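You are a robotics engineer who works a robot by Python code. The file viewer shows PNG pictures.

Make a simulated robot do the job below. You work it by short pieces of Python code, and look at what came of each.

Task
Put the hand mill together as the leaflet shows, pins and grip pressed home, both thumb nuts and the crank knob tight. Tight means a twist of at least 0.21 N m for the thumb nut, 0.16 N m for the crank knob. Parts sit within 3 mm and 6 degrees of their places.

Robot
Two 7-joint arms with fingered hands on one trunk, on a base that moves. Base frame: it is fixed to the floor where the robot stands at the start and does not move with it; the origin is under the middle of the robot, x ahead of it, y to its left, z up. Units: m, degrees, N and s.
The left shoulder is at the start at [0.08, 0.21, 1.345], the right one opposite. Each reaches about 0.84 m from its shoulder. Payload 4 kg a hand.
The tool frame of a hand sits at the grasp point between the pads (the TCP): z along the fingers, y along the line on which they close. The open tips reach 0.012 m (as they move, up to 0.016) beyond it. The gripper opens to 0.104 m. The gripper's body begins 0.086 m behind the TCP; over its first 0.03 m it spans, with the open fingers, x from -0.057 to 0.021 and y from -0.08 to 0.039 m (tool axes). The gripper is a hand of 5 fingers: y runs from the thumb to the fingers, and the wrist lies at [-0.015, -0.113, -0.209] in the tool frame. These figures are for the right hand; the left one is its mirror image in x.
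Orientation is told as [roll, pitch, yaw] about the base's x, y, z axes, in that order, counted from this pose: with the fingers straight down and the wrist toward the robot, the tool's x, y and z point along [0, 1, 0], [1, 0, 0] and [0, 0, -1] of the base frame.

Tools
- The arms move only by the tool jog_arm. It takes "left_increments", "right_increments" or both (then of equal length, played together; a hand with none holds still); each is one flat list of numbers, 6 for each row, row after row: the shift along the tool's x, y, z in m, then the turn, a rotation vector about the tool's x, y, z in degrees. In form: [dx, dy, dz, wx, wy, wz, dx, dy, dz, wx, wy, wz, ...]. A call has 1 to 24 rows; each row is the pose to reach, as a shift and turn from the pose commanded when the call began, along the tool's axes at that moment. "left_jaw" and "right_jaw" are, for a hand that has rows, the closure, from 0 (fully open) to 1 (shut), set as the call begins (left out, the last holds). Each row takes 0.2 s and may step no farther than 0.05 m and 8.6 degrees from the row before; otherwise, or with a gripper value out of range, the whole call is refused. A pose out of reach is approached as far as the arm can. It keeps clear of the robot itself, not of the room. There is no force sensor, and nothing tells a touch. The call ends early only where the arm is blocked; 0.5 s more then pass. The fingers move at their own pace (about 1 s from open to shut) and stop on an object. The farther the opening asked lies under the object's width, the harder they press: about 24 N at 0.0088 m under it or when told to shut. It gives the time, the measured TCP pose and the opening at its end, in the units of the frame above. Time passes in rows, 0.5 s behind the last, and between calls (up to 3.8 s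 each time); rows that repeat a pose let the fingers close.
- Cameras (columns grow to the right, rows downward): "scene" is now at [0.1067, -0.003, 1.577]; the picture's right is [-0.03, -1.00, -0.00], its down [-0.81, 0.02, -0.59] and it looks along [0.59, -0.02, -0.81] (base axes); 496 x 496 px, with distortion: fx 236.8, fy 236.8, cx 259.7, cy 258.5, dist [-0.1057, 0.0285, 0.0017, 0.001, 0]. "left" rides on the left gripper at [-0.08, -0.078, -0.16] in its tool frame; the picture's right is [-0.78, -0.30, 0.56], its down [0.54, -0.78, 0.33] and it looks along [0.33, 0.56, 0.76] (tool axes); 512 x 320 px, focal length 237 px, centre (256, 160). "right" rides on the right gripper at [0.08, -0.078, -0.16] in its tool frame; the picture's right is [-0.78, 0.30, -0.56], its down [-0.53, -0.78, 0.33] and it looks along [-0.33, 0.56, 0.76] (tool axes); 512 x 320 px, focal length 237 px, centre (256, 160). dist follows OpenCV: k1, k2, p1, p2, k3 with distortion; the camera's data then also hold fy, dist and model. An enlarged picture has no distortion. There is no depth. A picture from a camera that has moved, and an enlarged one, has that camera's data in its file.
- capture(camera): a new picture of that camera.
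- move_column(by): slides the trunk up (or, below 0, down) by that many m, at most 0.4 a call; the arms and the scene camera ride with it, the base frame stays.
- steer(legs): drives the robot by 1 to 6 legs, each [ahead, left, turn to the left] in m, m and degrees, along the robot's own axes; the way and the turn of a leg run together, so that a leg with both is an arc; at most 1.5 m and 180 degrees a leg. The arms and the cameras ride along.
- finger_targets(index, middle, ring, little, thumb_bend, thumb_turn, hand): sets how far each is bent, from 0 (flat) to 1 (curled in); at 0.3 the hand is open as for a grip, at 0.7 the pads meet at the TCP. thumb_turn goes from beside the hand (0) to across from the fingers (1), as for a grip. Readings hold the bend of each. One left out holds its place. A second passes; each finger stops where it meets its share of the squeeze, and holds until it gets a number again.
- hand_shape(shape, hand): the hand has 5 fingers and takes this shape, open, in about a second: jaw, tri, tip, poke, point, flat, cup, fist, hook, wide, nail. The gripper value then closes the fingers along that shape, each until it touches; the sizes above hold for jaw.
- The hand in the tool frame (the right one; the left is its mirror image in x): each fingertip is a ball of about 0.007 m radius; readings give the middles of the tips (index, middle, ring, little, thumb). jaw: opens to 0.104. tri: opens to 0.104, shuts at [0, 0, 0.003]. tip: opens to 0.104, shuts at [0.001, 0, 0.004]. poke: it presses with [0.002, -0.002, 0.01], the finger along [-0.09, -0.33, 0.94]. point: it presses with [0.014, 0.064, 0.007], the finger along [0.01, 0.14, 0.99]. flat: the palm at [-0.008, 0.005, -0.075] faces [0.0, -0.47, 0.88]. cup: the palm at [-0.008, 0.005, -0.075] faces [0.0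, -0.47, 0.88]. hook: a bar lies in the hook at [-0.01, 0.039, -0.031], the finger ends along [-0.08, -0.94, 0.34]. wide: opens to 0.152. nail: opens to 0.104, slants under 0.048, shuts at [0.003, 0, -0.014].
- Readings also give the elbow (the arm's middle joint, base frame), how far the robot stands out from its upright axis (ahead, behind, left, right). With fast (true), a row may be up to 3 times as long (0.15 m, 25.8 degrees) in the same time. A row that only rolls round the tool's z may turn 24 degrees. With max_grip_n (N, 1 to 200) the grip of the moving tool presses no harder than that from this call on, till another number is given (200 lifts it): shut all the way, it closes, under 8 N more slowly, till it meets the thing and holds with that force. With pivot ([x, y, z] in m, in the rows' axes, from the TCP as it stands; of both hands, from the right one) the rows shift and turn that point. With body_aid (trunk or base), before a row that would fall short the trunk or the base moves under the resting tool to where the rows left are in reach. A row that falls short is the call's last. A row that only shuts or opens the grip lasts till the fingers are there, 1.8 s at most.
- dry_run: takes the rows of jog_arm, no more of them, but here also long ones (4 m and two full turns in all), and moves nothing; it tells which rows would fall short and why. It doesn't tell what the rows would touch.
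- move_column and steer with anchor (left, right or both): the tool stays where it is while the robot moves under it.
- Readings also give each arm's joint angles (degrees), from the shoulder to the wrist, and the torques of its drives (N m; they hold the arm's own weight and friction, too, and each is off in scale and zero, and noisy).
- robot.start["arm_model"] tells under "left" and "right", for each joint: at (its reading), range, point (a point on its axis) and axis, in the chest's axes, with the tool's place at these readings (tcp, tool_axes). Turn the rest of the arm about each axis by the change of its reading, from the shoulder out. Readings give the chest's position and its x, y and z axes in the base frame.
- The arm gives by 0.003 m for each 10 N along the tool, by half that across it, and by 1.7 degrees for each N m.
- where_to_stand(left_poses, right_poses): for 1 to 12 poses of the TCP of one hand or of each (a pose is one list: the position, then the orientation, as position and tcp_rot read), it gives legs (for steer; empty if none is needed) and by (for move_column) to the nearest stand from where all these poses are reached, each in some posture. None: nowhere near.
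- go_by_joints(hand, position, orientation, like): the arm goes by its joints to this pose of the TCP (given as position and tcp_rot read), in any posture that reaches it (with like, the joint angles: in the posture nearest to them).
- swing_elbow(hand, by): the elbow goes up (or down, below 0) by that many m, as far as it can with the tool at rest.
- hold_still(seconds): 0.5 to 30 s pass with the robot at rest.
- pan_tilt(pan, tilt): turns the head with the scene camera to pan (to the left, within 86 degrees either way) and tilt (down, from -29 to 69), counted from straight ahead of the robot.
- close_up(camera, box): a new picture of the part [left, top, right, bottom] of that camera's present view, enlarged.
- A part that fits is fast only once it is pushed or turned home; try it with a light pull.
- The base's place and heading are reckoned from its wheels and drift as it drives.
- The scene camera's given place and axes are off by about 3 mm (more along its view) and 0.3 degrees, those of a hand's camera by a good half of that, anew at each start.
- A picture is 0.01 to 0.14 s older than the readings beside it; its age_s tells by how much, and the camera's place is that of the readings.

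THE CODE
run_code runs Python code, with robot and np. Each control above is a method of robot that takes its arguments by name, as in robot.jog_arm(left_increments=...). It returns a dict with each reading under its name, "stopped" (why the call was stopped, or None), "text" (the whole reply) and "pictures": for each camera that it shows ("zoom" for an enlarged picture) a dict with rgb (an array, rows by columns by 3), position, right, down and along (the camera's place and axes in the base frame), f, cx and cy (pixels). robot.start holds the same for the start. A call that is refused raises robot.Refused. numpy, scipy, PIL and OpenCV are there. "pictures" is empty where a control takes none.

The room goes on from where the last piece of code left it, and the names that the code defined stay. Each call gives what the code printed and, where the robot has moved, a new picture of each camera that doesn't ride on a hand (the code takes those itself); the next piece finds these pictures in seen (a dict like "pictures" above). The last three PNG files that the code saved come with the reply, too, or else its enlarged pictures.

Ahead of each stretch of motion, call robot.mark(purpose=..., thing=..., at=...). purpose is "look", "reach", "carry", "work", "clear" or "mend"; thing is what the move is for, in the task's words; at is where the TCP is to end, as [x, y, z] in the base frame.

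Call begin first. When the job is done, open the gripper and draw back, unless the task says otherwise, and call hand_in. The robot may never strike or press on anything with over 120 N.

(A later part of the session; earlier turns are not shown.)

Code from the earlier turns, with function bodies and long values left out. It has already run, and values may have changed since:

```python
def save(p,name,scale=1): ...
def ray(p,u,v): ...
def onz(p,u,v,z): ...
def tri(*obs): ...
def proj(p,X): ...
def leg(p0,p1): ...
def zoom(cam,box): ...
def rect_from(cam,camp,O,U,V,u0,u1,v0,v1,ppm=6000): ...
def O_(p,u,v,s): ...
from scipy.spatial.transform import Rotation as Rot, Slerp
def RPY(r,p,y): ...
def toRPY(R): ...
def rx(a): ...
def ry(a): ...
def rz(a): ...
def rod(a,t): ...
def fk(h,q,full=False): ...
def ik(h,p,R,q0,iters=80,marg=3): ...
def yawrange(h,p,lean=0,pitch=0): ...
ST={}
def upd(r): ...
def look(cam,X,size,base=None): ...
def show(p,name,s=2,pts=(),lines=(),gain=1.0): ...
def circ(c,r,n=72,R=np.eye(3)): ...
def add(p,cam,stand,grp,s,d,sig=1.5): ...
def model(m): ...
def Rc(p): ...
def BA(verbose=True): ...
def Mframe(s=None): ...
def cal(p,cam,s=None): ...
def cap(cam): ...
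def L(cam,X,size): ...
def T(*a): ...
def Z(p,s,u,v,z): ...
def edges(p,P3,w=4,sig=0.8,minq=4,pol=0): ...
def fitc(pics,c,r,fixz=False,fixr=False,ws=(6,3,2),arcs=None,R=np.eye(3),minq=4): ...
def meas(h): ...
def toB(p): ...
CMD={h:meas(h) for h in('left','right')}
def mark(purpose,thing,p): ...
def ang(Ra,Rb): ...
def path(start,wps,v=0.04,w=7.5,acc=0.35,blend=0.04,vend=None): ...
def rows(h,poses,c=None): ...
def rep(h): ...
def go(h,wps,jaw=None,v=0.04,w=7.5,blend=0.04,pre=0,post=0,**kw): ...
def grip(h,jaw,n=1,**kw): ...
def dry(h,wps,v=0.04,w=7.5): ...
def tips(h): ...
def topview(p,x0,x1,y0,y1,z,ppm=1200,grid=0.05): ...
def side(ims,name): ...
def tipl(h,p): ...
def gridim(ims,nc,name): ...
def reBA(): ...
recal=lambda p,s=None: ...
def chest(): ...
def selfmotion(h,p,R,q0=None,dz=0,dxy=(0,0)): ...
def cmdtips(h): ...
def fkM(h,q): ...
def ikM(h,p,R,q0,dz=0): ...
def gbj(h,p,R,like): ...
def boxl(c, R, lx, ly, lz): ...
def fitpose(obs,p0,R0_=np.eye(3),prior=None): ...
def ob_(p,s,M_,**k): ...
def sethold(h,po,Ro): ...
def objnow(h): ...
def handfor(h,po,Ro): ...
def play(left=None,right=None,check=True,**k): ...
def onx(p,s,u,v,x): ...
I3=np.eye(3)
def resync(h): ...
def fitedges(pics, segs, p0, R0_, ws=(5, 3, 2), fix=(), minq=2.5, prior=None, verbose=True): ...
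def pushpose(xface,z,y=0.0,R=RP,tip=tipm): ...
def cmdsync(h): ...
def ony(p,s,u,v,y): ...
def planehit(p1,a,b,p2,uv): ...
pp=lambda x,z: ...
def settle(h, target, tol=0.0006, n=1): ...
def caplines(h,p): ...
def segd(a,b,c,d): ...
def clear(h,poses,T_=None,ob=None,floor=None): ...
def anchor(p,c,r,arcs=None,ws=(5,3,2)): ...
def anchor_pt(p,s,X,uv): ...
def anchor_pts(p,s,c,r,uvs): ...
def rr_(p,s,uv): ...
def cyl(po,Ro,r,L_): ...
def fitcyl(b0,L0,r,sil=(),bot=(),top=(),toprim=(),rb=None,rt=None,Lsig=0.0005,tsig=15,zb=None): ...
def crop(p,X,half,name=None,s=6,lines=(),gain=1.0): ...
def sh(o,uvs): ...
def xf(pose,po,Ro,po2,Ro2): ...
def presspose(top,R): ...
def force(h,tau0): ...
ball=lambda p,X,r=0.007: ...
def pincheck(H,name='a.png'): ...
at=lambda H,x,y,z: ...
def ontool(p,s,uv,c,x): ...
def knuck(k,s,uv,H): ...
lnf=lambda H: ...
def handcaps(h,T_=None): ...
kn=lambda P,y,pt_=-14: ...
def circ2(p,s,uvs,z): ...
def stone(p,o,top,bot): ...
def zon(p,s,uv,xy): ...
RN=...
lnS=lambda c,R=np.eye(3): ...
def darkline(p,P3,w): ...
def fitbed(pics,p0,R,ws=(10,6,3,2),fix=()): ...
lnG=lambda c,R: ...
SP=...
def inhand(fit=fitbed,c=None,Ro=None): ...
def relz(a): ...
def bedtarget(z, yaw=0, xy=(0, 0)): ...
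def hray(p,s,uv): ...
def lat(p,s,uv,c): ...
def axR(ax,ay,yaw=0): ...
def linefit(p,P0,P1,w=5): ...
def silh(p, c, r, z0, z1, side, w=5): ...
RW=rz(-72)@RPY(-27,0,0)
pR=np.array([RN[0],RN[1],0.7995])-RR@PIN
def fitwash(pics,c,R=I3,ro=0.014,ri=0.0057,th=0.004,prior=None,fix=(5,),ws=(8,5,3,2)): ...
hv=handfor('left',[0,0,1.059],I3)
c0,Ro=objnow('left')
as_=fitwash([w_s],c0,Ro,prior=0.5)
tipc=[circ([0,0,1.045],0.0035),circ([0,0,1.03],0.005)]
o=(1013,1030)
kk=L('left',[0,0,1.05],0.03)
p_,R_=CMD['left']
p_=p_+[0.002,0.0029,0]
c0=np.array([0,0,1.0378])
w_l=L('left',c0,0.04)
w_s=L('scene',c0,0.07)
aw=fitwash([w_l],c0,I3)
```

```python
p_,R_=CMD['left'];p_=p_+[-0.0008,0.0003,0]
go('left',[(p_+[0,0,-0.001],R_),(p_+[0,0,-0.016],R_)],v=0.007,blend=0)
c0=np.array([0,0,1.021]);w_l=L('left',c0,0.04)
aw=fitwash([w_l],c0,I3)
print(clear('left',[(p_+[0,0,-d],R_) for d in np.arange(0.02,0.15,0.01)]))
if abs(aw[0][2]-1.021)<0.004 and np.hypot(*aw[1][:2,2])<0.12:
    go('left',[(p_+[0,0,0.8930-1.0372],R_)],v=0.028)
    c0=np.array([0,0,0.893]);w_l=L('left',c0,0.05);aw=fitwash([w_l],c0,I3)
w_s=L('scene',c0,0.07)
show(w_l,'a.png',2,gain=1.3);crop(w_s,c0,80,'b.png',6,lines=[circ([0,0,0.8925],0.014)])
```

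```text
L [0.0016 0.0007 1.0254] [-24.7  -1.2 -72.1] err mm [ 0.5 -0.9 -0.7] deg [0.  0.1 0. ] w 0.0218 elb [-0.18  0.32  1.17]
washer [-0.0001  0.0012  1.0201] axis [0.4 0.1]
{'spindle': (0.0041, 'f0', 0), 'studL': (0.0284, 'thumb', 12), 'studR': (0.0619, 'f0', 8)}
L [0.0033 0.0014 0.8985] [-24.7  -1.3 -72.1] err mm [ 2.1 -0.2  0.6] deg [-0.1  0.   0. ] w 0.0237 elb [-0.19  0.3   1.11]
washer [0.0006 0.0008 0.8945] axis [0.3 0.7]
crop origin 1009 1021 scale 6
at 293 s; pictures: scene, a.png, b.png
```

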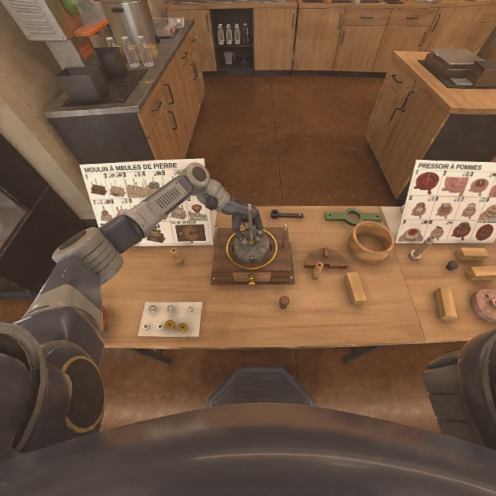

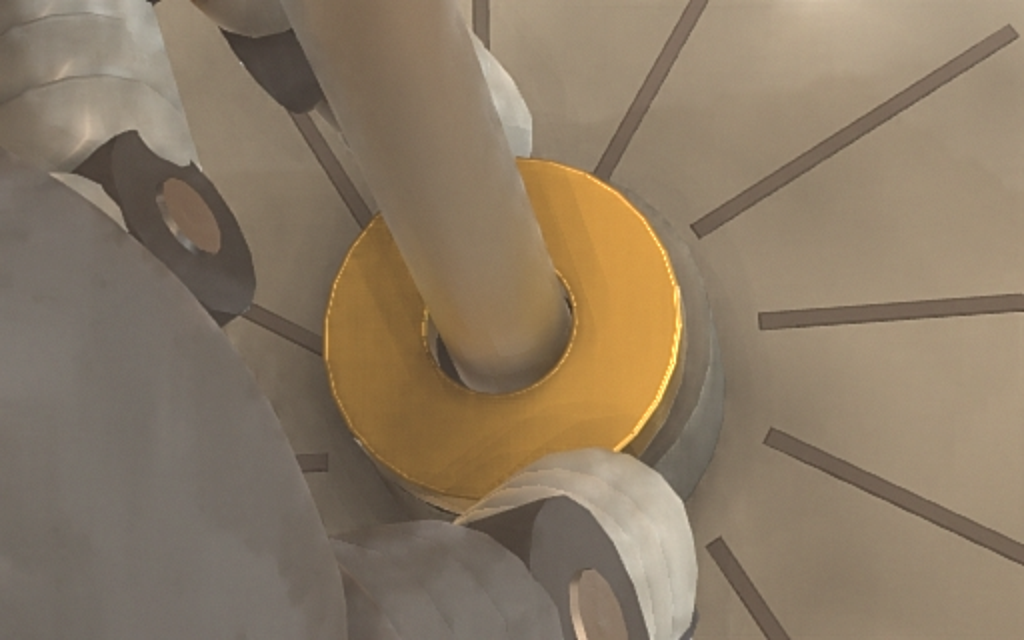

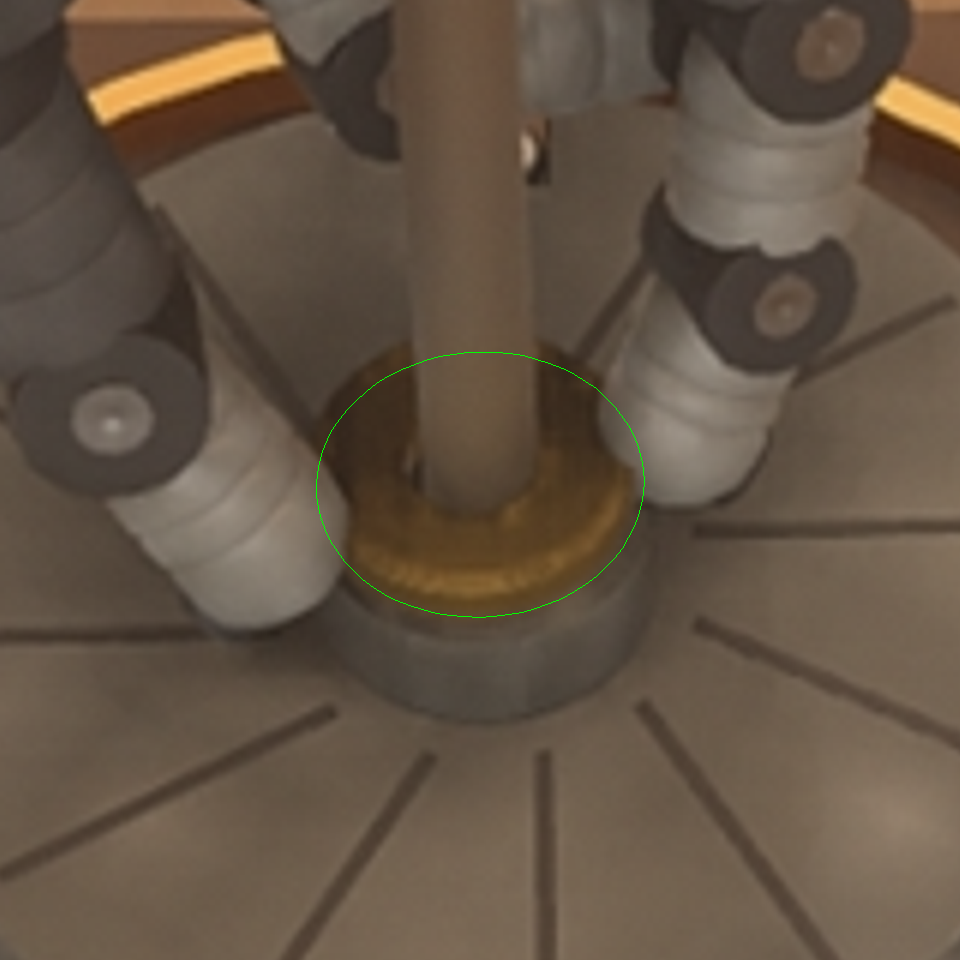

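```python
def campose(h,p,R):
    s=1 if h=='right' else -1
    return dict(position=p+R@[0.08*s,-0.078,-0.16],right=R@([-0.78,0.30,-0.56] if s>0 else [-0.78,-0.30,0.56]),down=R@[-0.535*s,-0.78,0.33],along=R@[-0.33*s,0.56,0.76],f=237.,cx=256.,cy=160.,dist=None)
for p,yw,pt in(([-0.06,0.24,0.96],-83,0),([-0.07,0.22,0.97],-80,-40),([-0.05,0.22,0.95],-70,-35),([-0.03,0.22,0.95],-60,-35),([-0.03,0.22,0.95],-60,-25)):
    R=rz(yw)@RPY(0,pt,0);c=campose('left',np.array(p),R)
    print(p,yw,pt,np.round(c['position'],2),[np.round(proj(c,np.array([0,0,z]))).astype(int).tolist() for z in(0.87,0.95,1.045,1.12,1.19)])
show(cap('left'),'a.png',2)
```

```text
[-0.06, 0.24, 0.96] -83 0 [-0.15  0.31  1.12] [[231, 96], [196, 66], [134, 14], [57, -51], [-65, -152]]
[-0.07, 0.22, 0.97] -80 -40 [-0.18  0.37  1.04] [[295, 181], [269, 148], [234, 104], [204, 66], [173, 27]]
[-0.05, 0.22, 0.95] -70 -35 [-0.18  0.34  1.04] [[310, 146], [282, 110], [244, 60], [210, 15], [173, -33]]
[-0.03, 0.22, 0.95] -60 -35 [-0.18  0.31  1.04] [[342, 131], [314, 90], [275, 33], [238, -19], [199, -76]]
[-0.03, 0.22, 0.95] -60 -25 [-0.17  0.3   1.06] [[328, 111], [300, 70], [257, 8], [214, -55], [161, -132]]
at 293 s; pictures: a.png
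```

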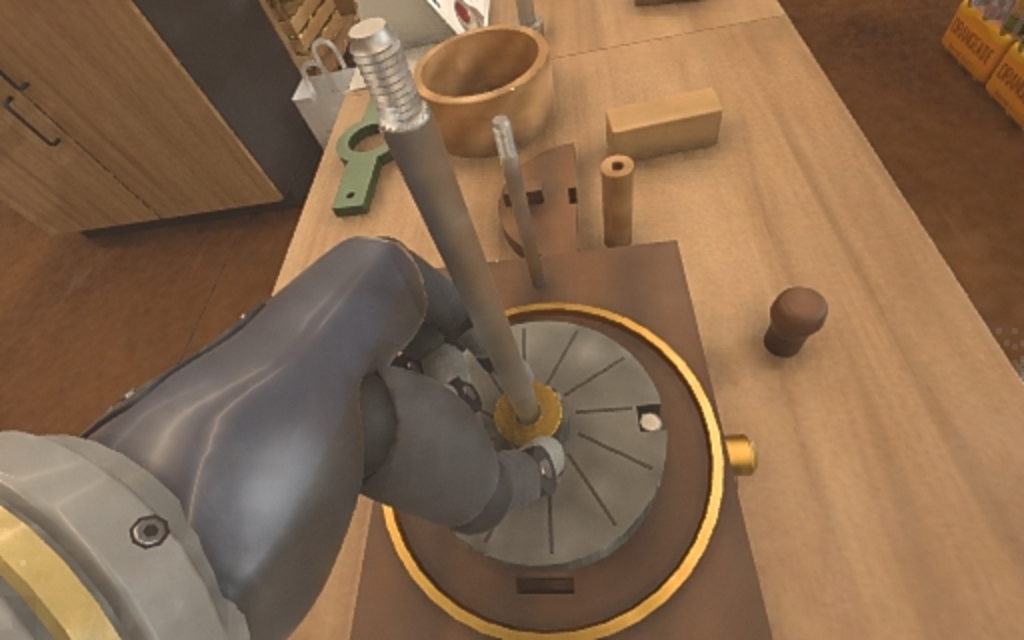

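```python
p_,R_=CMD['left'];p_=p_+[0,0,-0.002]
go('left',[(p_,R_)],v=0.004)
mark('clear','brass washer',[-0.06,0.22,1.02])
grip('left',0.55,max_grip_n=200)
out=p_+[0.034,0.011,0.02];RO=rz(-72)@RPY(0,-40,0)
wp=[(out,R_),(out+[0.002,0.01,0.085],R_),(np.array([0.025,0.11,1.02]),rz(-72)@RPY(-12,-15,0)),(np.array([-0.06,0.22,1.02]),RO)]
print(clear('left',path(CMD['left'],wp,0.04,7.5,blend=0.03)))
go('left',wp,blend=0.03)
def column(by):
    r=upd(robot.move_column(by=by));print(r['stopped'],ST['chest position'])
    for h in('left','right'): CMD[h]=(CMD[h][0]+[0,0,by],CMD[h][1]);print(h,np.round(cmdsync(h)*1000,1));rep(h)
mark('reach','runner stone',pR)
column(-0.065)
kr=L('right',[RN[0],RN[1],0.80],0.15);show(kr,'a.png',2,lines=[circ([RN[0],RN[1],RN[3]],0.054)],pts=tips('right'))
show(cap('left'),'b.png',2,lines=SP)
ks=L('scene',[0,0,0.9],0.16);show(ks,'c.png',2,lines=[circ([0,0,0.8925],0.014)]+SP[1:])
```

```text
L [0.0025 0.0003 0.897 ] [-24.7  -1.3 -72. ] err mm [ 1.4 -1.3  1.1] deg [-0.1  0.   0.1] w 0.0229 elb [-0.19  0.3   1.11]
L [0.0016 0.0003 0.8941] [-24.7  -1.2 -72.1] err mm [ 0.5 -1.3 -1.8] deg [0.  0.1 0. ] w 0.0476 elb [-0.19  0.3   1.11]
{'spindle': (0.0179, 'f0', 0), 'studL': (0.0259, 'thumb', 0), 'studR': (0.0596, 'f0', 0)}
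L [-0.0591  0.219   1.0208] [  0.1 -40.  -71.7] err mm [ 0.9 -1.   0.8] deg [ 0.  -0.1  0.4] w 0.0477 elb [-0.4   0.4   1.04]
None [1.2067, -0.1801, 1.1783]
left [ 0.6 -0.4  0.2]
L [-0.0585  0.2191  0.9563] [ -0.2 -39.9 -71.7] err mm [ 0.9 -0.5  1.1] deg [0.  0.2 0.2] w 0.0477 elb [-0.41  0.4   0.97]
right [ 2.5 -0.3 -0.2]
R [-0.1858 -0.7851  0.8477] [ 26.9   0.3 -47.1] err mm [-1.3 -0.5  0.3] deg [ 0.2  0.3 -0.1] w 0.0513 elb [-0.44 -0.49  1.03]
at 300 s; pictures: scene, a.png, b.png, c.png
```

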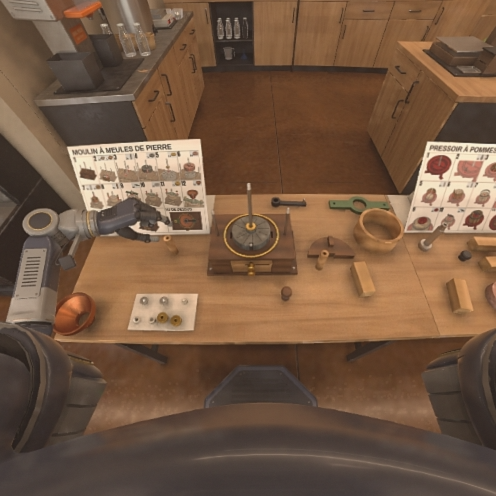

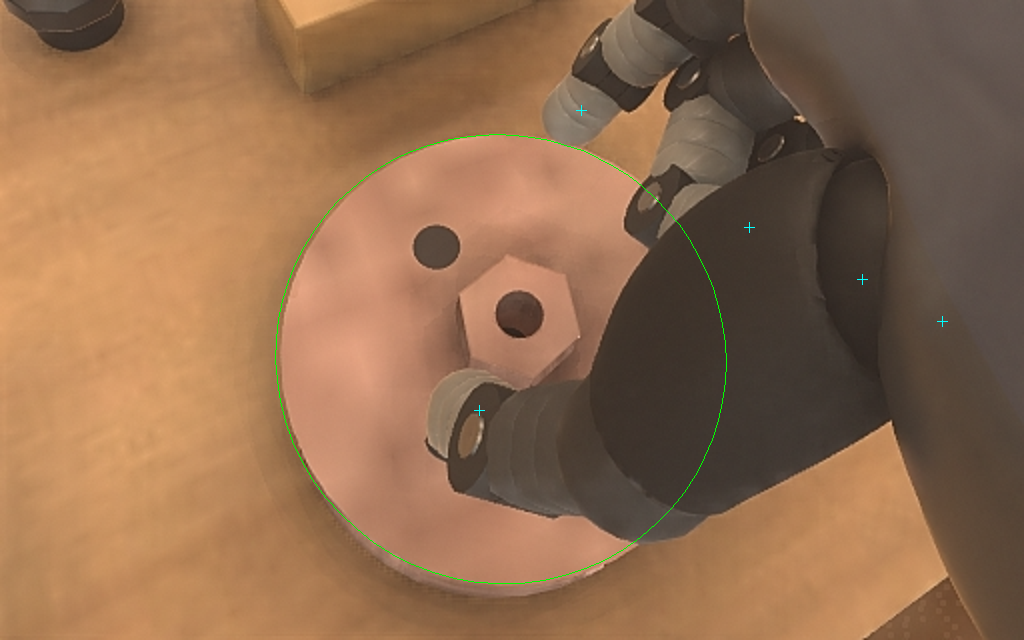

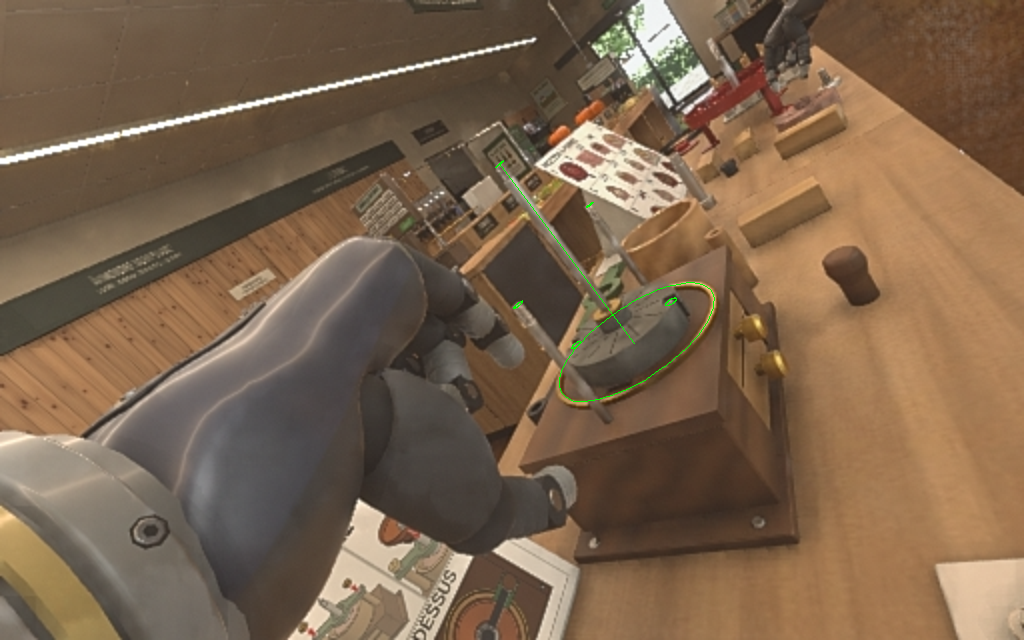

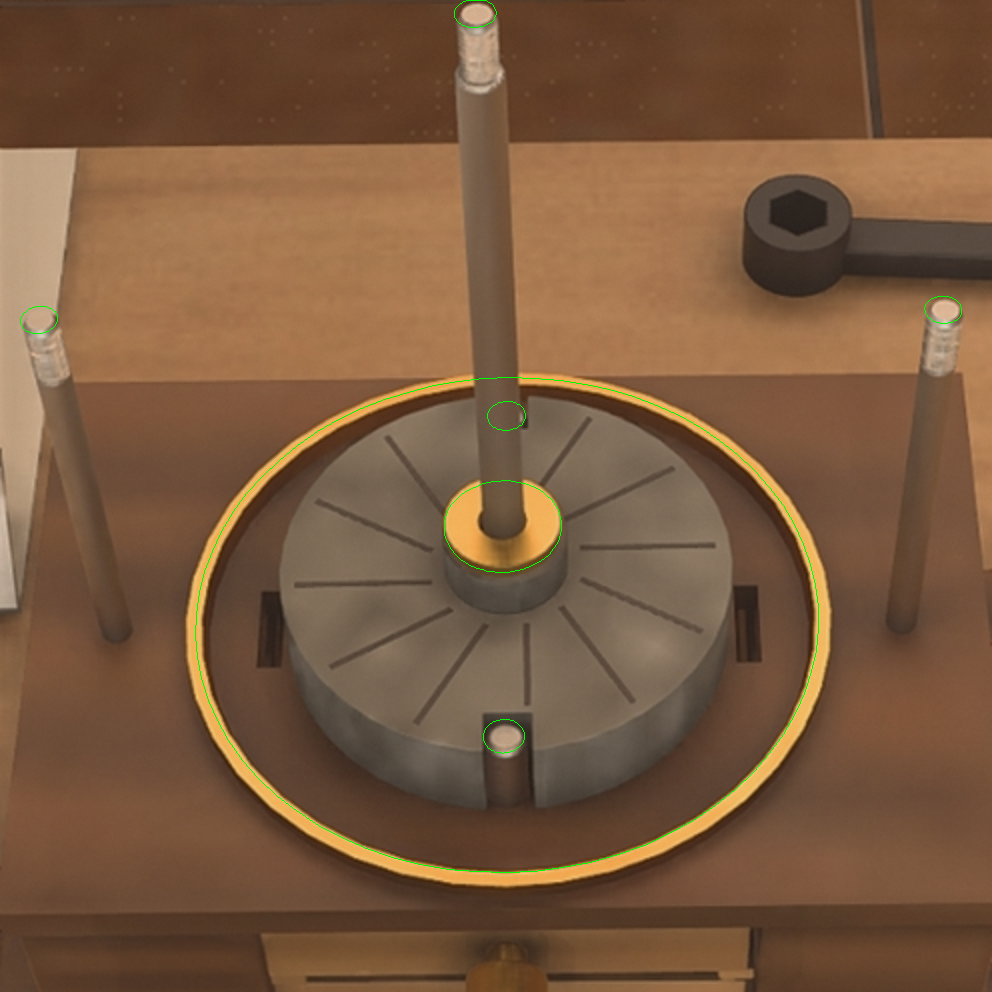

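```python
hx=[(508,255),(567,277),(580,337),(530,388),(458,297)]
P_=np.array([Z(kr,2,u,v,0.8055) for u,v in hx]);cb=fitc([kr],Z(kr,2,520,314,0.8055),0.0057,fixz=True);print(cb)
d=P_-cb[0][:3];print(np.round(np.hypot(d[:,0],d[:,1]),4),np.round(np.degrees(np.arctan2(d[:,1],d[:,0])),1))
cr=fitc([kr],[RN[0],RN[1],0.7915],0.054,fixz=True,arcs=[[(-70,130)]]);print(cr)
ch=fitc([kr],Z(kr,2,437,247,0.7915),0.0055,fixz=True);print(ch);d=ch[0][:3]-cr[0][:3];print(np.hypot(*d[:2]),np.degrees(np.arctan2(d[1],d[0])))
print(kr['position'])
k_knob2=L('right',[-0.02,-0.73,0.775],0.08);show(k_knob2,'a.png',2)
ksr=L('scene',[RN[0],RN[1]+0.02,0.79],0.15);show(ksr,'b.png',2,lines=[circ([RN[0],RN[1],RN[3]],0.054)])
```

```text
(array([-0.1861, -0.7838,  0.8055,  0.0056]), 0.02, 121)
[0.0144 0.0146 0.0149 0.0169 0.0145] [ -17.8  -79.4 -138.2  159.9   47.6]
(array([-0.1862, -0.7839,  0.7915,  0.0543]), 0.04, 67)
(array([-0.1582, -0.777 ,  0.7915,  0.0058]), 0.01, 121)
0.028798616564689215 13.919711043920463
[-0.2397 -0.7266  1.026 ]
at 300 s; pictures: a.png, b.png
```

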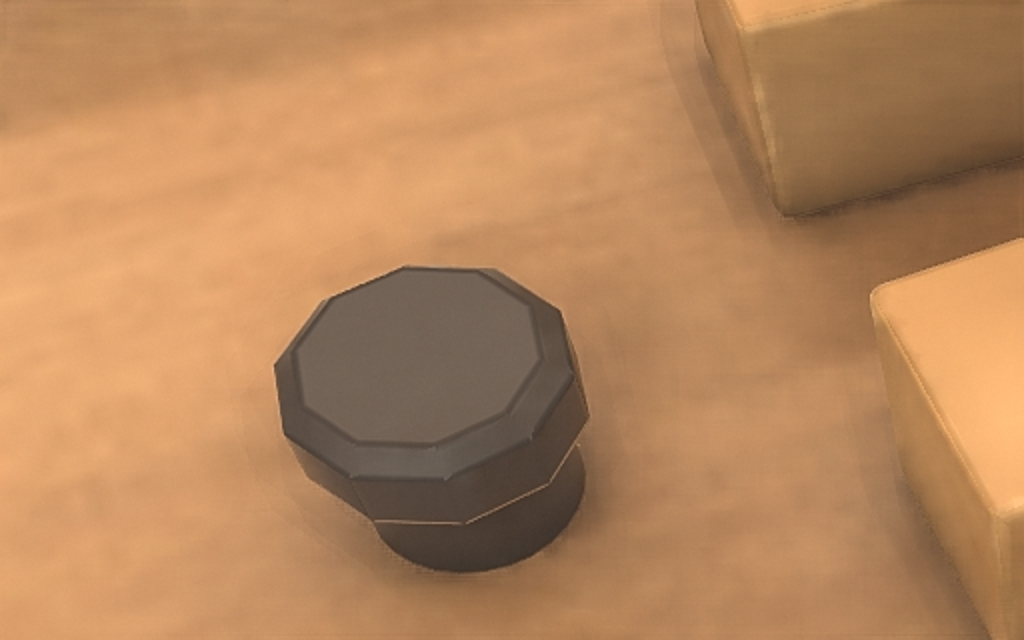

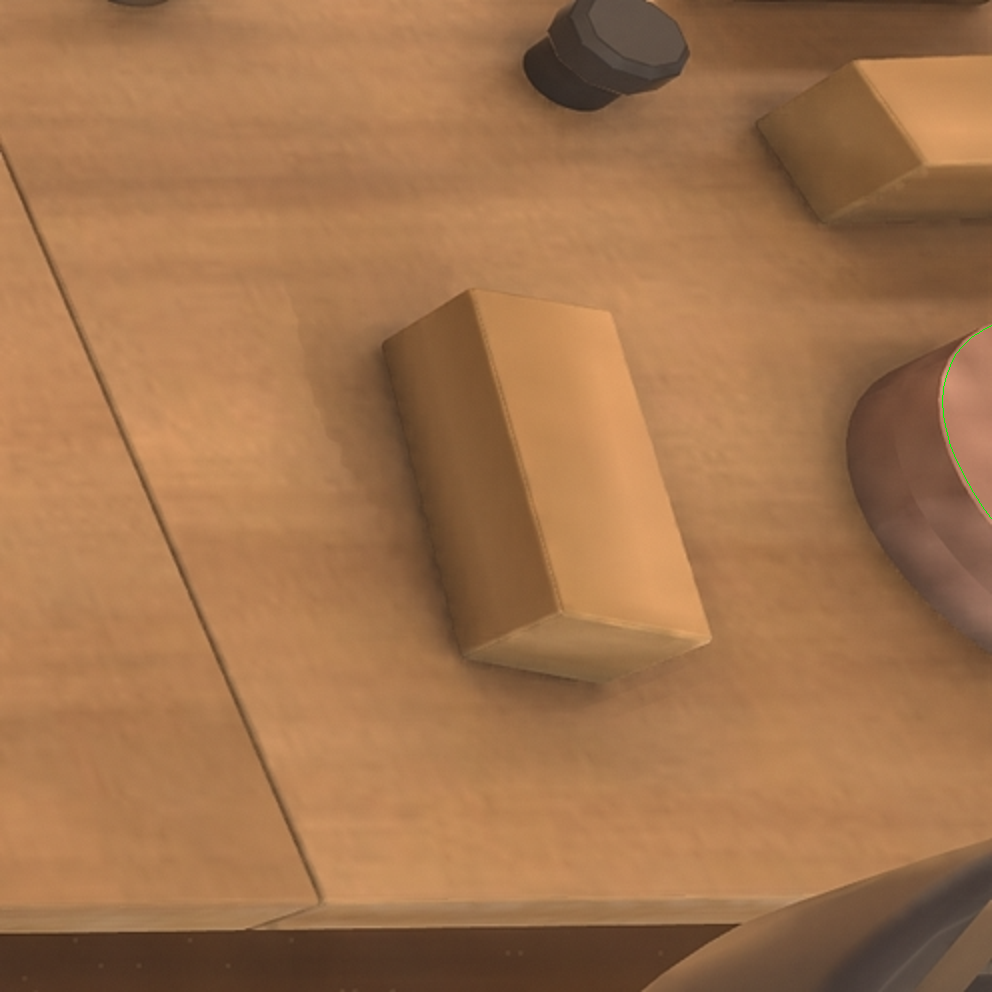

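```python
HEXT=[np.array([rz(30+60*k)@[0.0147,0,0],rz(90+60*k)@[0.0147,0,0]]) for k in range(6)]
RSEG=HEXT+[circ([0,0,0],0.0057,50),circ([0.0288,0,-0.014],0.0058,50),circ([-0.0288,0,-0.014],0.0058,50),circ([0,0,-0.014],0.0543,160)]
def fitrun(pics,c,R,ws=(8,5,3,2),fix=()):
    c,R=fitedges(pics,[RSEG]*len(pics),c,R,ws=ws,fix=fix,minq=3,verbose=False)
    print('runner',np.round(c,4),'yaw',round(Rot.from_matrix(R).as_euler('zyx',degrees=True)[0],1),'axis',np.round(np.degrees(R[:2,2]),1));return c,R
lnR=lambda c,R:[c+np.array(S)@R.T for S in RSEG]
a1=fitrun([kr],[-0.1862,-0.7839,0.8055],rz(14))
RR=rz(-46)@RPY(27,0,0)
pR=np.array([-0.1852,-0.7835,0.8002])-RR@np.array([0.0005,-0.0012,0.0037])
go('right',[(pR,RR)],v=0.018,jaw=0.62)
print(np.round(tips('right')[[0,4]],4))
grip('right',1.0,n=3,max_grip_n=200)
print(np.round(tips('right')[[0,4]],4),ST['right_width'])
kz,a1=inhand(fitrun,*a1)
mark('carry','runner stone',[0,0,0.92])
go('right',[(pR+[0,0,0.02],RR)],v=0.010)
kz,a1=inhand(fitrun);print(ST['right_fingertips'][0],ST['right_fingertips'][4])
show(kz,'a.png',2,lines=lnR(*a1),pts=tips('right'))
kq=L('right',a1[0],0.05);show(kq,'b.png',2,pts=tips('right'))
kl=L('left',a1[0],0.15);show(kl,'c.png',2)
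```

```text
runner [-0.1861 -0.7839  0.8048] yaw 13.7 axis [-0.4  0.1]
R [-0.1855 -0.7852  0.8041] [ 26.8   0.4 -45.9] err mm [0.4 0.7 0.8] deg [0.1 0.4 0.1] w 0.0386 elb [-0.43 -0.49  1.03]
[[-0.1657 -0.8028  0.8009]
 [-0.2033 -0.7649  0.8014]]
R [-0.1851 -0.7852  0.8039] [ 26.8   0.4 -46. ] err mm [0.8 0.7 0.6] deg [0.1 0.4 0. ] w 0.0192 elb [-0.43 -0.49  1.03]
[[-0.1712 -0.7974  0.8002]
 [-0.1958 -0.7725  0.8015]] 0.0192
runner [-0.1864 -0.7852  0.8048] yaw 13.7 axis [-0.5  0.3]
t 303.2 rel [-1.3 -0.   0.9] 0.0192
R [-0.1849 -0.786   0.8232] [ 27.    0.1 -46. ] err mm [ 1.  -0.1 -0.1] deg [0.1 0.1 0. ] w 0.0192 elb [-0.43 -0.49  1.03]
runner [-0.1858 -0.7852  0.8234] yaw 15.9 axis [-1.4 -0.3]
t 305.1 rel [-0.9  0.7  0.2] 0.0192
[-0.0003, 0.0185, 0.0039] [-0.0017, -0.0169, 0.0021]
at 305 s; pictures: scene, a.png, b.png, c.png
```

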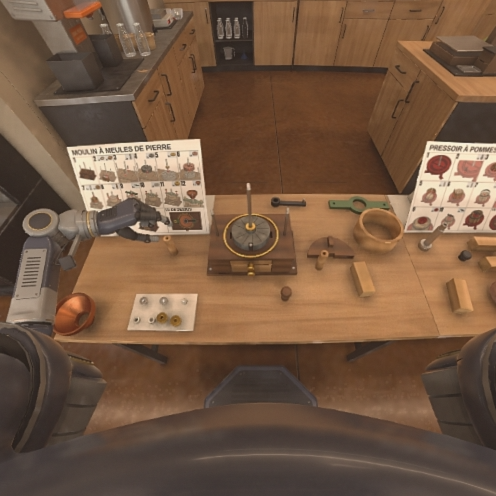

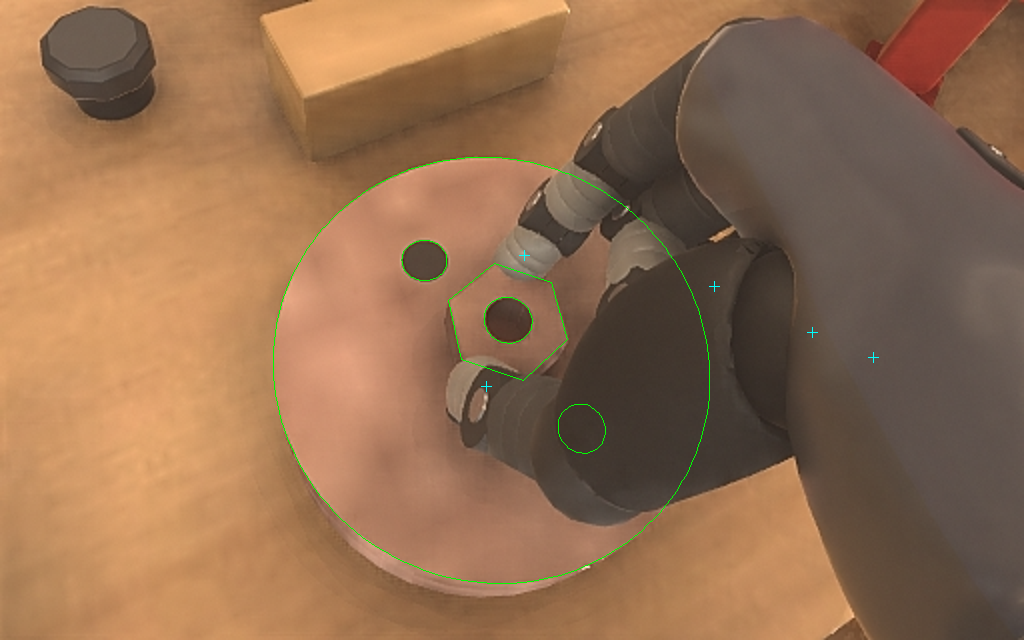

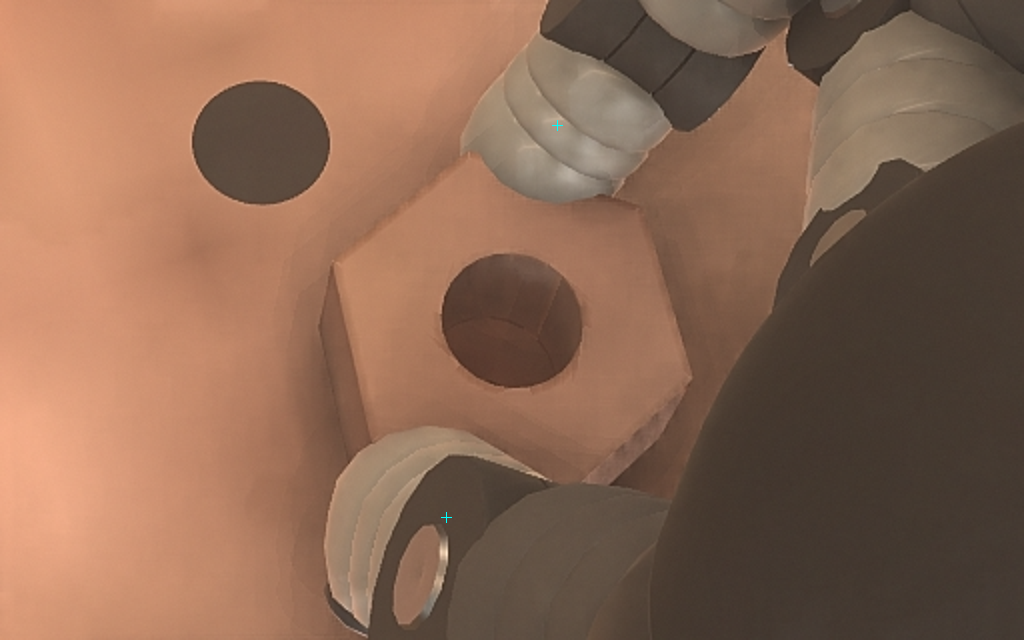

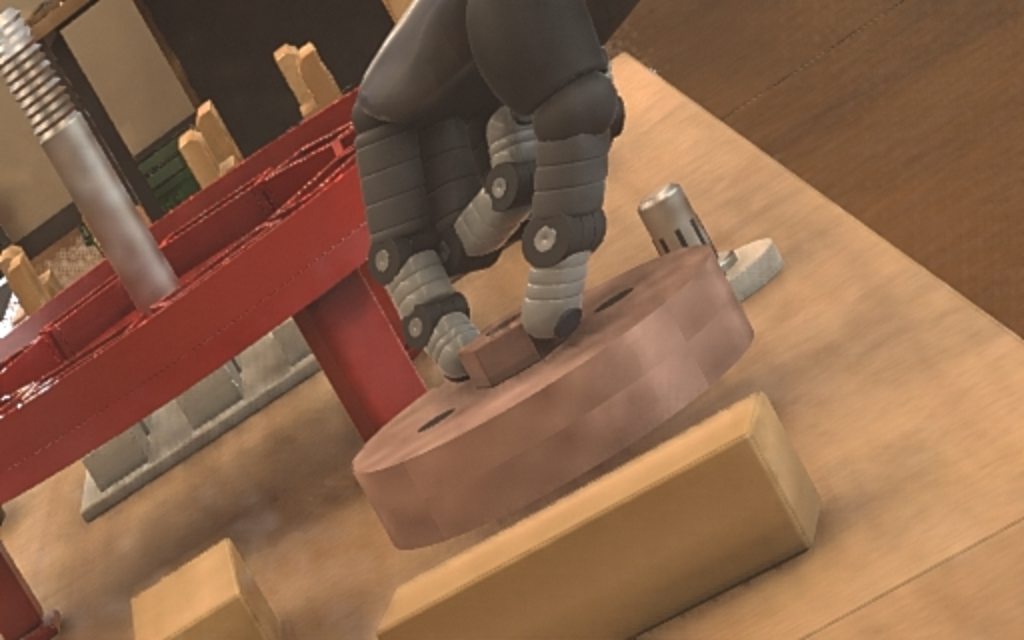

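```python
z0=relz(a1)
hv=handfor('right',[0,0,1.058+0.045],axR(-0.3,-0.3,90));print(hv[0],toRPY(hv[1]))
print(clear('right',[(hv[0]-[0,0,d],hv[1]) for d in np.arange(0.06,0.183,0.01)]))
wp=[(pR+[0.01,0.04,0.15],RR),(np.array([-0.13,-0.45,1.04]),rz(-15)@RPY(27,0,0)),(hv[0]+[-0.04,-0.14,0.01],rz(20)@RPY(27,0,0)),(hv[0]+[-0.01,-0.04,0.008],hv[1]),hv]
dry('right',wp+[(hv[0]-[0,0,0.182],hv[1])])
go('right',[(pR+[0,0,0.065],RR)],v=0.033)
kz,a1=inhand(fitrun);print(relz(a1)-z0)
assert relz(a1)-z0>-0.0015
go('right',wp,v=0.036,w=5.5,blend=0.07)
print(ST['right_joint angles'])
kz,a1=inhand(fitrun)
kl=L('left',[0,0,1.055],0.11);ks=L('scene',[0,0,1.06],0.17)
bot=lambda a:[circ(a[0]-a[1][:,2]*0.045,0.0543,80,a[1])]
show(kl,'a.png',2,lines=lnR(*a1)+bot(a1)+SP[:2],gain=1.3);show(ks,'b.png',2,lines=lnR(*a1)+bot(a1)+SP[:2]);show(kz,'c.png',2,lines=lnR(*a1)+SP)
```

```text
[0.001  0.0007 1.1028] [25.906   0.4093 28.142 ]
{'spindle': (0.0023, 'thumb', 12), 'studL': (0.0768, 'f0', 12), 'studR': (0.0376, 'f3', 12)}
31 rows: every row is in reach
right fingertips at the last pose, as now bent (base frame): [[0.672, -0.211, 0.918], [0.673, -0.171, 0.971], [0.666, -0.154, 0.97], [0.66, -0.142, 0.969], [0.702, -0.193, 0.919]]
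R [-0.1861 -0.7861  0.8684] [ 27.    0.1 -46. ] err mm [-0.2 -0.2  0.1] deg [0.1 0.1 0. ] w 0.0192 elb [-0.44 -0.5   1.03]
runner [-0.1868 -0.7854  0.8674] yaw 15.2 axis [-1. -1.]
t 306.3 rel [-0.7  0.6 -1. ] 0.0192
-0.0012024946438251582
R [-0.0001 -0.0008  1.1033] [26.1  0.8 28.2] err mm [-1.  -1.5  0.5] deg [-0.   0.4  0.1] w 0.0189 elb [-0.18 -0.35  1.11]
[21.0, 79.4, -52.9, 84.6, 76.3, -81.5, 35.5]
runner [-0.0009  0.      1.1023] yaw 88.6 axis [ 1.5 -0.7]
t 314.2 rel [-0.8  0.8 -1. ] 0.0189
at 314 s; pictures: scene, a.png, b.png, c.png
```

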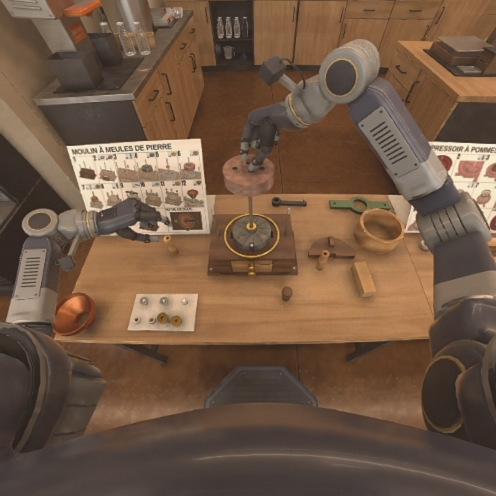

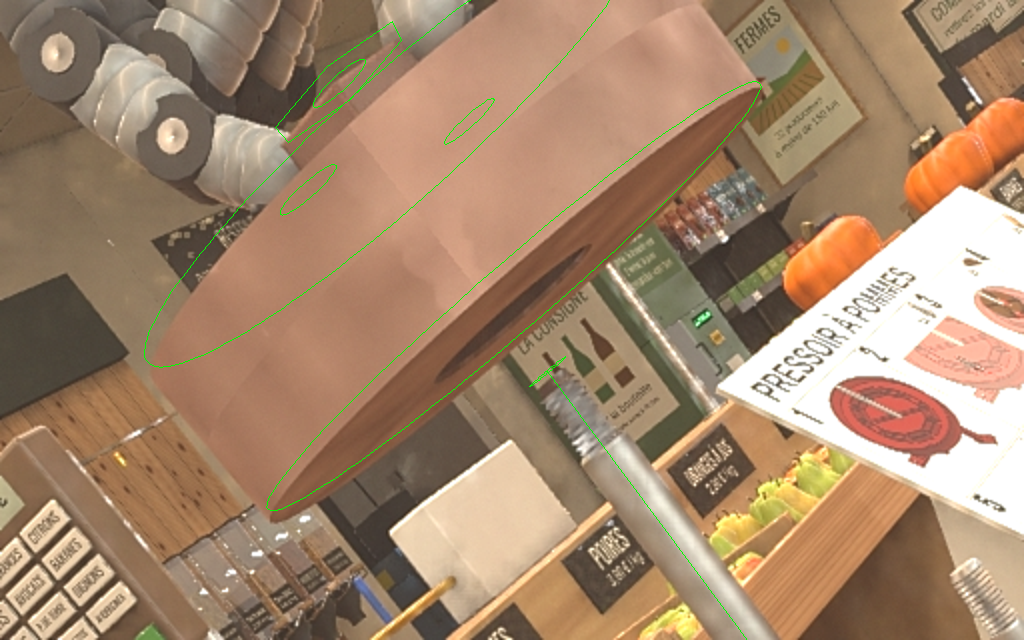

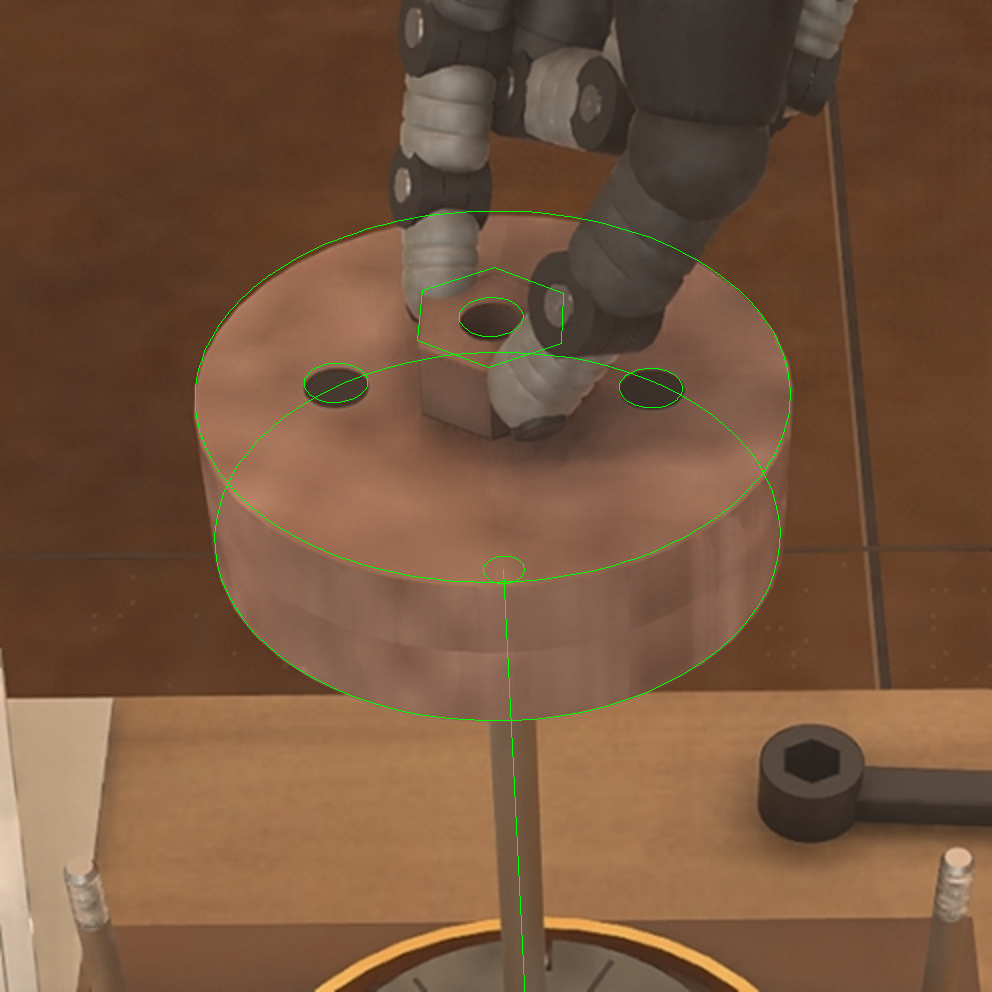

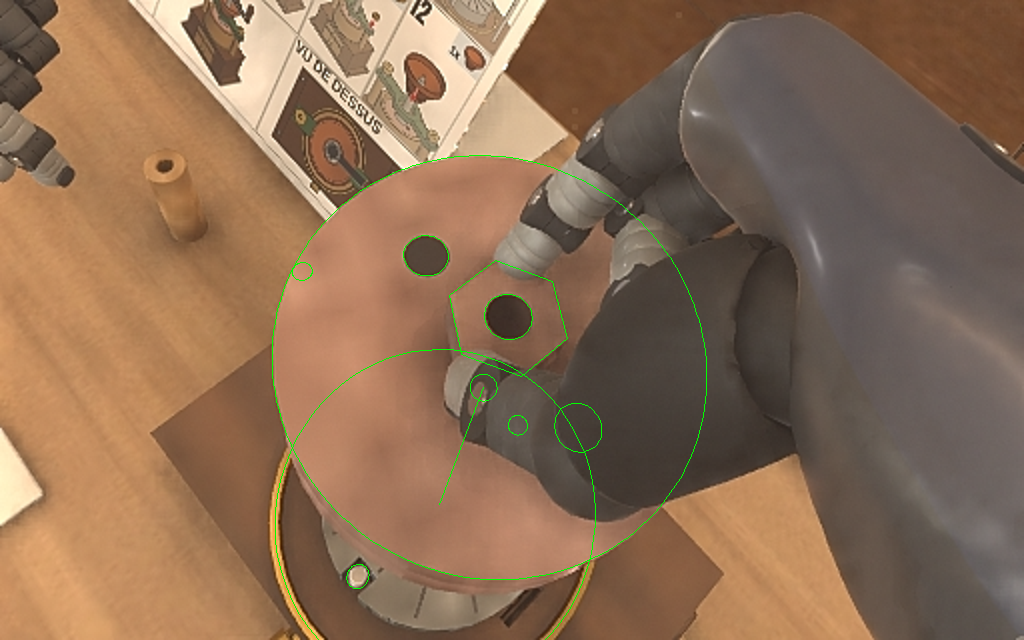

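```python
RSEG2=RSEG+[circ([0,0,-0.045],0.0543,160)[50:110]]
a2=fitrun([ks],*a1);a3=fitedges([ks],[RSEG+[circ([0,0,-0.045],0.0543,160)[10:70]]],*a2,ws=(3,2),minq=2)
def spind(p,zz,cs=(0,0)):
    l=silh(p,cs,0.005,*zz,1,6);r=silh(p,cs,0.005,*zz,-1,6);m=(l[0]+r[0])/2;print('spindle lat',round(m*1000,2),'dia',round((l[0]-r[0])*1000,2),round(l[1]*1000,2),round(r[1]*1000,2));return m
def nrm(p,c=(0,0)):
    v=np.array(c[:2])-p['position'][:2];v/=np.linalg.norm(v);return np.array([-v[1],v[0]])
sl=spind(kl,(0.995,1.025));ss=spind(ks,(0.95,0.985));print(nrm(kl),nrm(ks))
kl2=L('left',[0,0,1.065],0.15);show(kl2,'a.png',2,lines=lnR(*a1)+bot(a1),gain=1.3)
for p,zs in((kl2,[(1.060,1.070),(1.076,1.086)]),(ks,[(1.060,1.070),(1.076,1.086)])):
    for z in zs:
        l=silh(p,[0,0],0.0543,*z,1,6);r=silh(p,[0,0],0.0543,*z,-1,6);print(z,np.round([l[0]*1000,r[0]*1000,(l[0]+r[0])*500,l[1]*1000,r[1]*1000],2))
```

```text
runner [-0.0034  0.      1.1034] yaw 89.1 axis [ 1.6 -0.3]
fit [-0.0017  0.0001  1.1022] [ 1.37 -0.27 89.03] med 0.5 490
spindle lat 0.2 dia 9.78 0.59 1.18
spindle lat -0.17 dia 9.89 0.06 0.06
[0.8825 0.4702] [-0.0442  0.999 ]
(1.06, 1.07) [ 56.32 -55.8    0.26   0.2    0.15]
(1.076, 1.086) [ 56.18 -55.25   0.46   0.42   0.11]
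(1.06, 1.07) [ 55.38 -54.54   0.42   0.06   0.07]
(1.076, 1.086) [ 55.03 -54.57   0.23   0.32   0.55]
at 314 s; pictures: a.png
```

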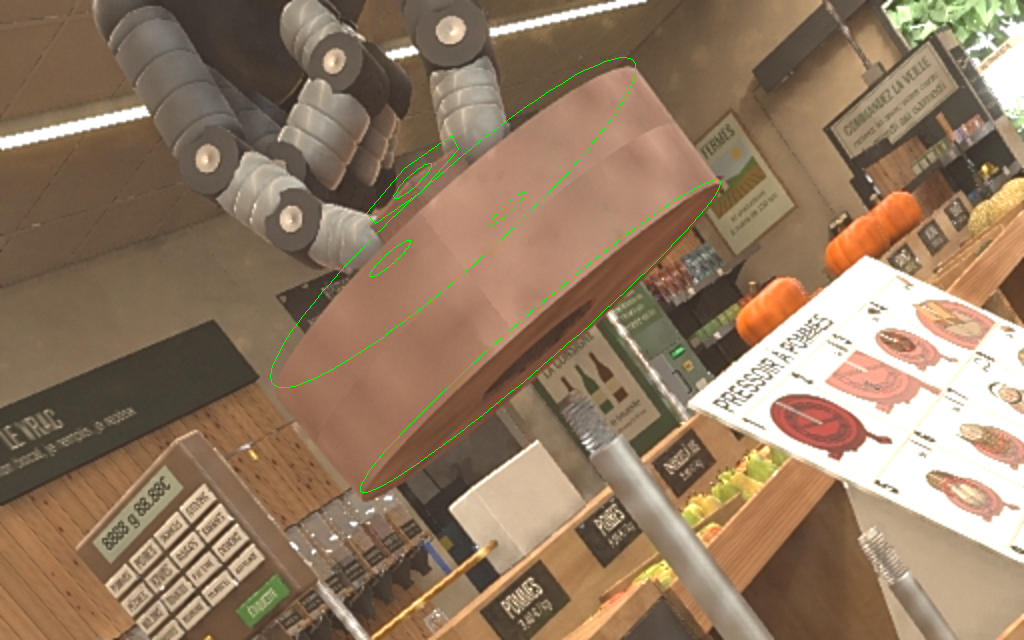

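```python
tg=xf(CMD['right'],np.array([0.0,0.0005,1.073]),axR(1.2,-0.3,89),[0,0,1.073],rz(90))
go('right',[(tg[0]+[0,0,-0.012],tg[1]),(tg[0]+[0,0,-0.024],tg[1])],v=0.012,blend=0.005)
kz,a1=inhand(fitrun)
kl=L('left',[0,0,1.04],0.15);ks=L('scene',[0,0,1.04],0.17)
sl=spind(kl,(0.985,1.015));ss=spind(ks,(0.93,0.96))
for p in(kl,ks):
    for z in[(1.036,1.046),(1.052,1.062)]:
        l=silh(p,[0,0],0.055,*z,1,5);r=silh(p,[0,0],0.055,*z,-1,5);print(z,np.round([l[0]*1000,r[0]*1000,(l[0]+r[0])*500,l[1]*1000,r[1]*1000],2))
kq=L('right',a1[0],0.04);show(kq,'a.png',2,gain=1.5);show(kl,'b.png',2,lines=SP[:2])
```

```text
R [-0.0006  0.0004  1.0779] [25.3 -0.2 29.2] err mm [-0.9  0.1 -0.9] deg [0.  0.4 0.1] w 0.0189 elb [-0.19 -0.36  1.09]
runner [-0.0014 -0.0007  1.0781] yaw 89.7 axis [ 0.9 -0.8]
t 315.7 rel [-0.9 -1.1  0.2] 0.0189
spindle lat 0.82 dia 8.71 1.18 1.24
spindle lat -0.17 dia 9.89 0.84 0.66
(1.036, 1.046) [ 54.88 -55.58  -0.35   0.63   0.08]
(1.052, 1.062) [ 54.77 -55.32  -0.27   0.94   0.41]
(1.036, 1.046) [ 55.68 -54.31   0.68   0.06   0.06]
(1.052, 1.062) [ 55.47 -54.34   0.57   0.15   0.09]
at 316 s; pictures: scene, a.png, b.png
```

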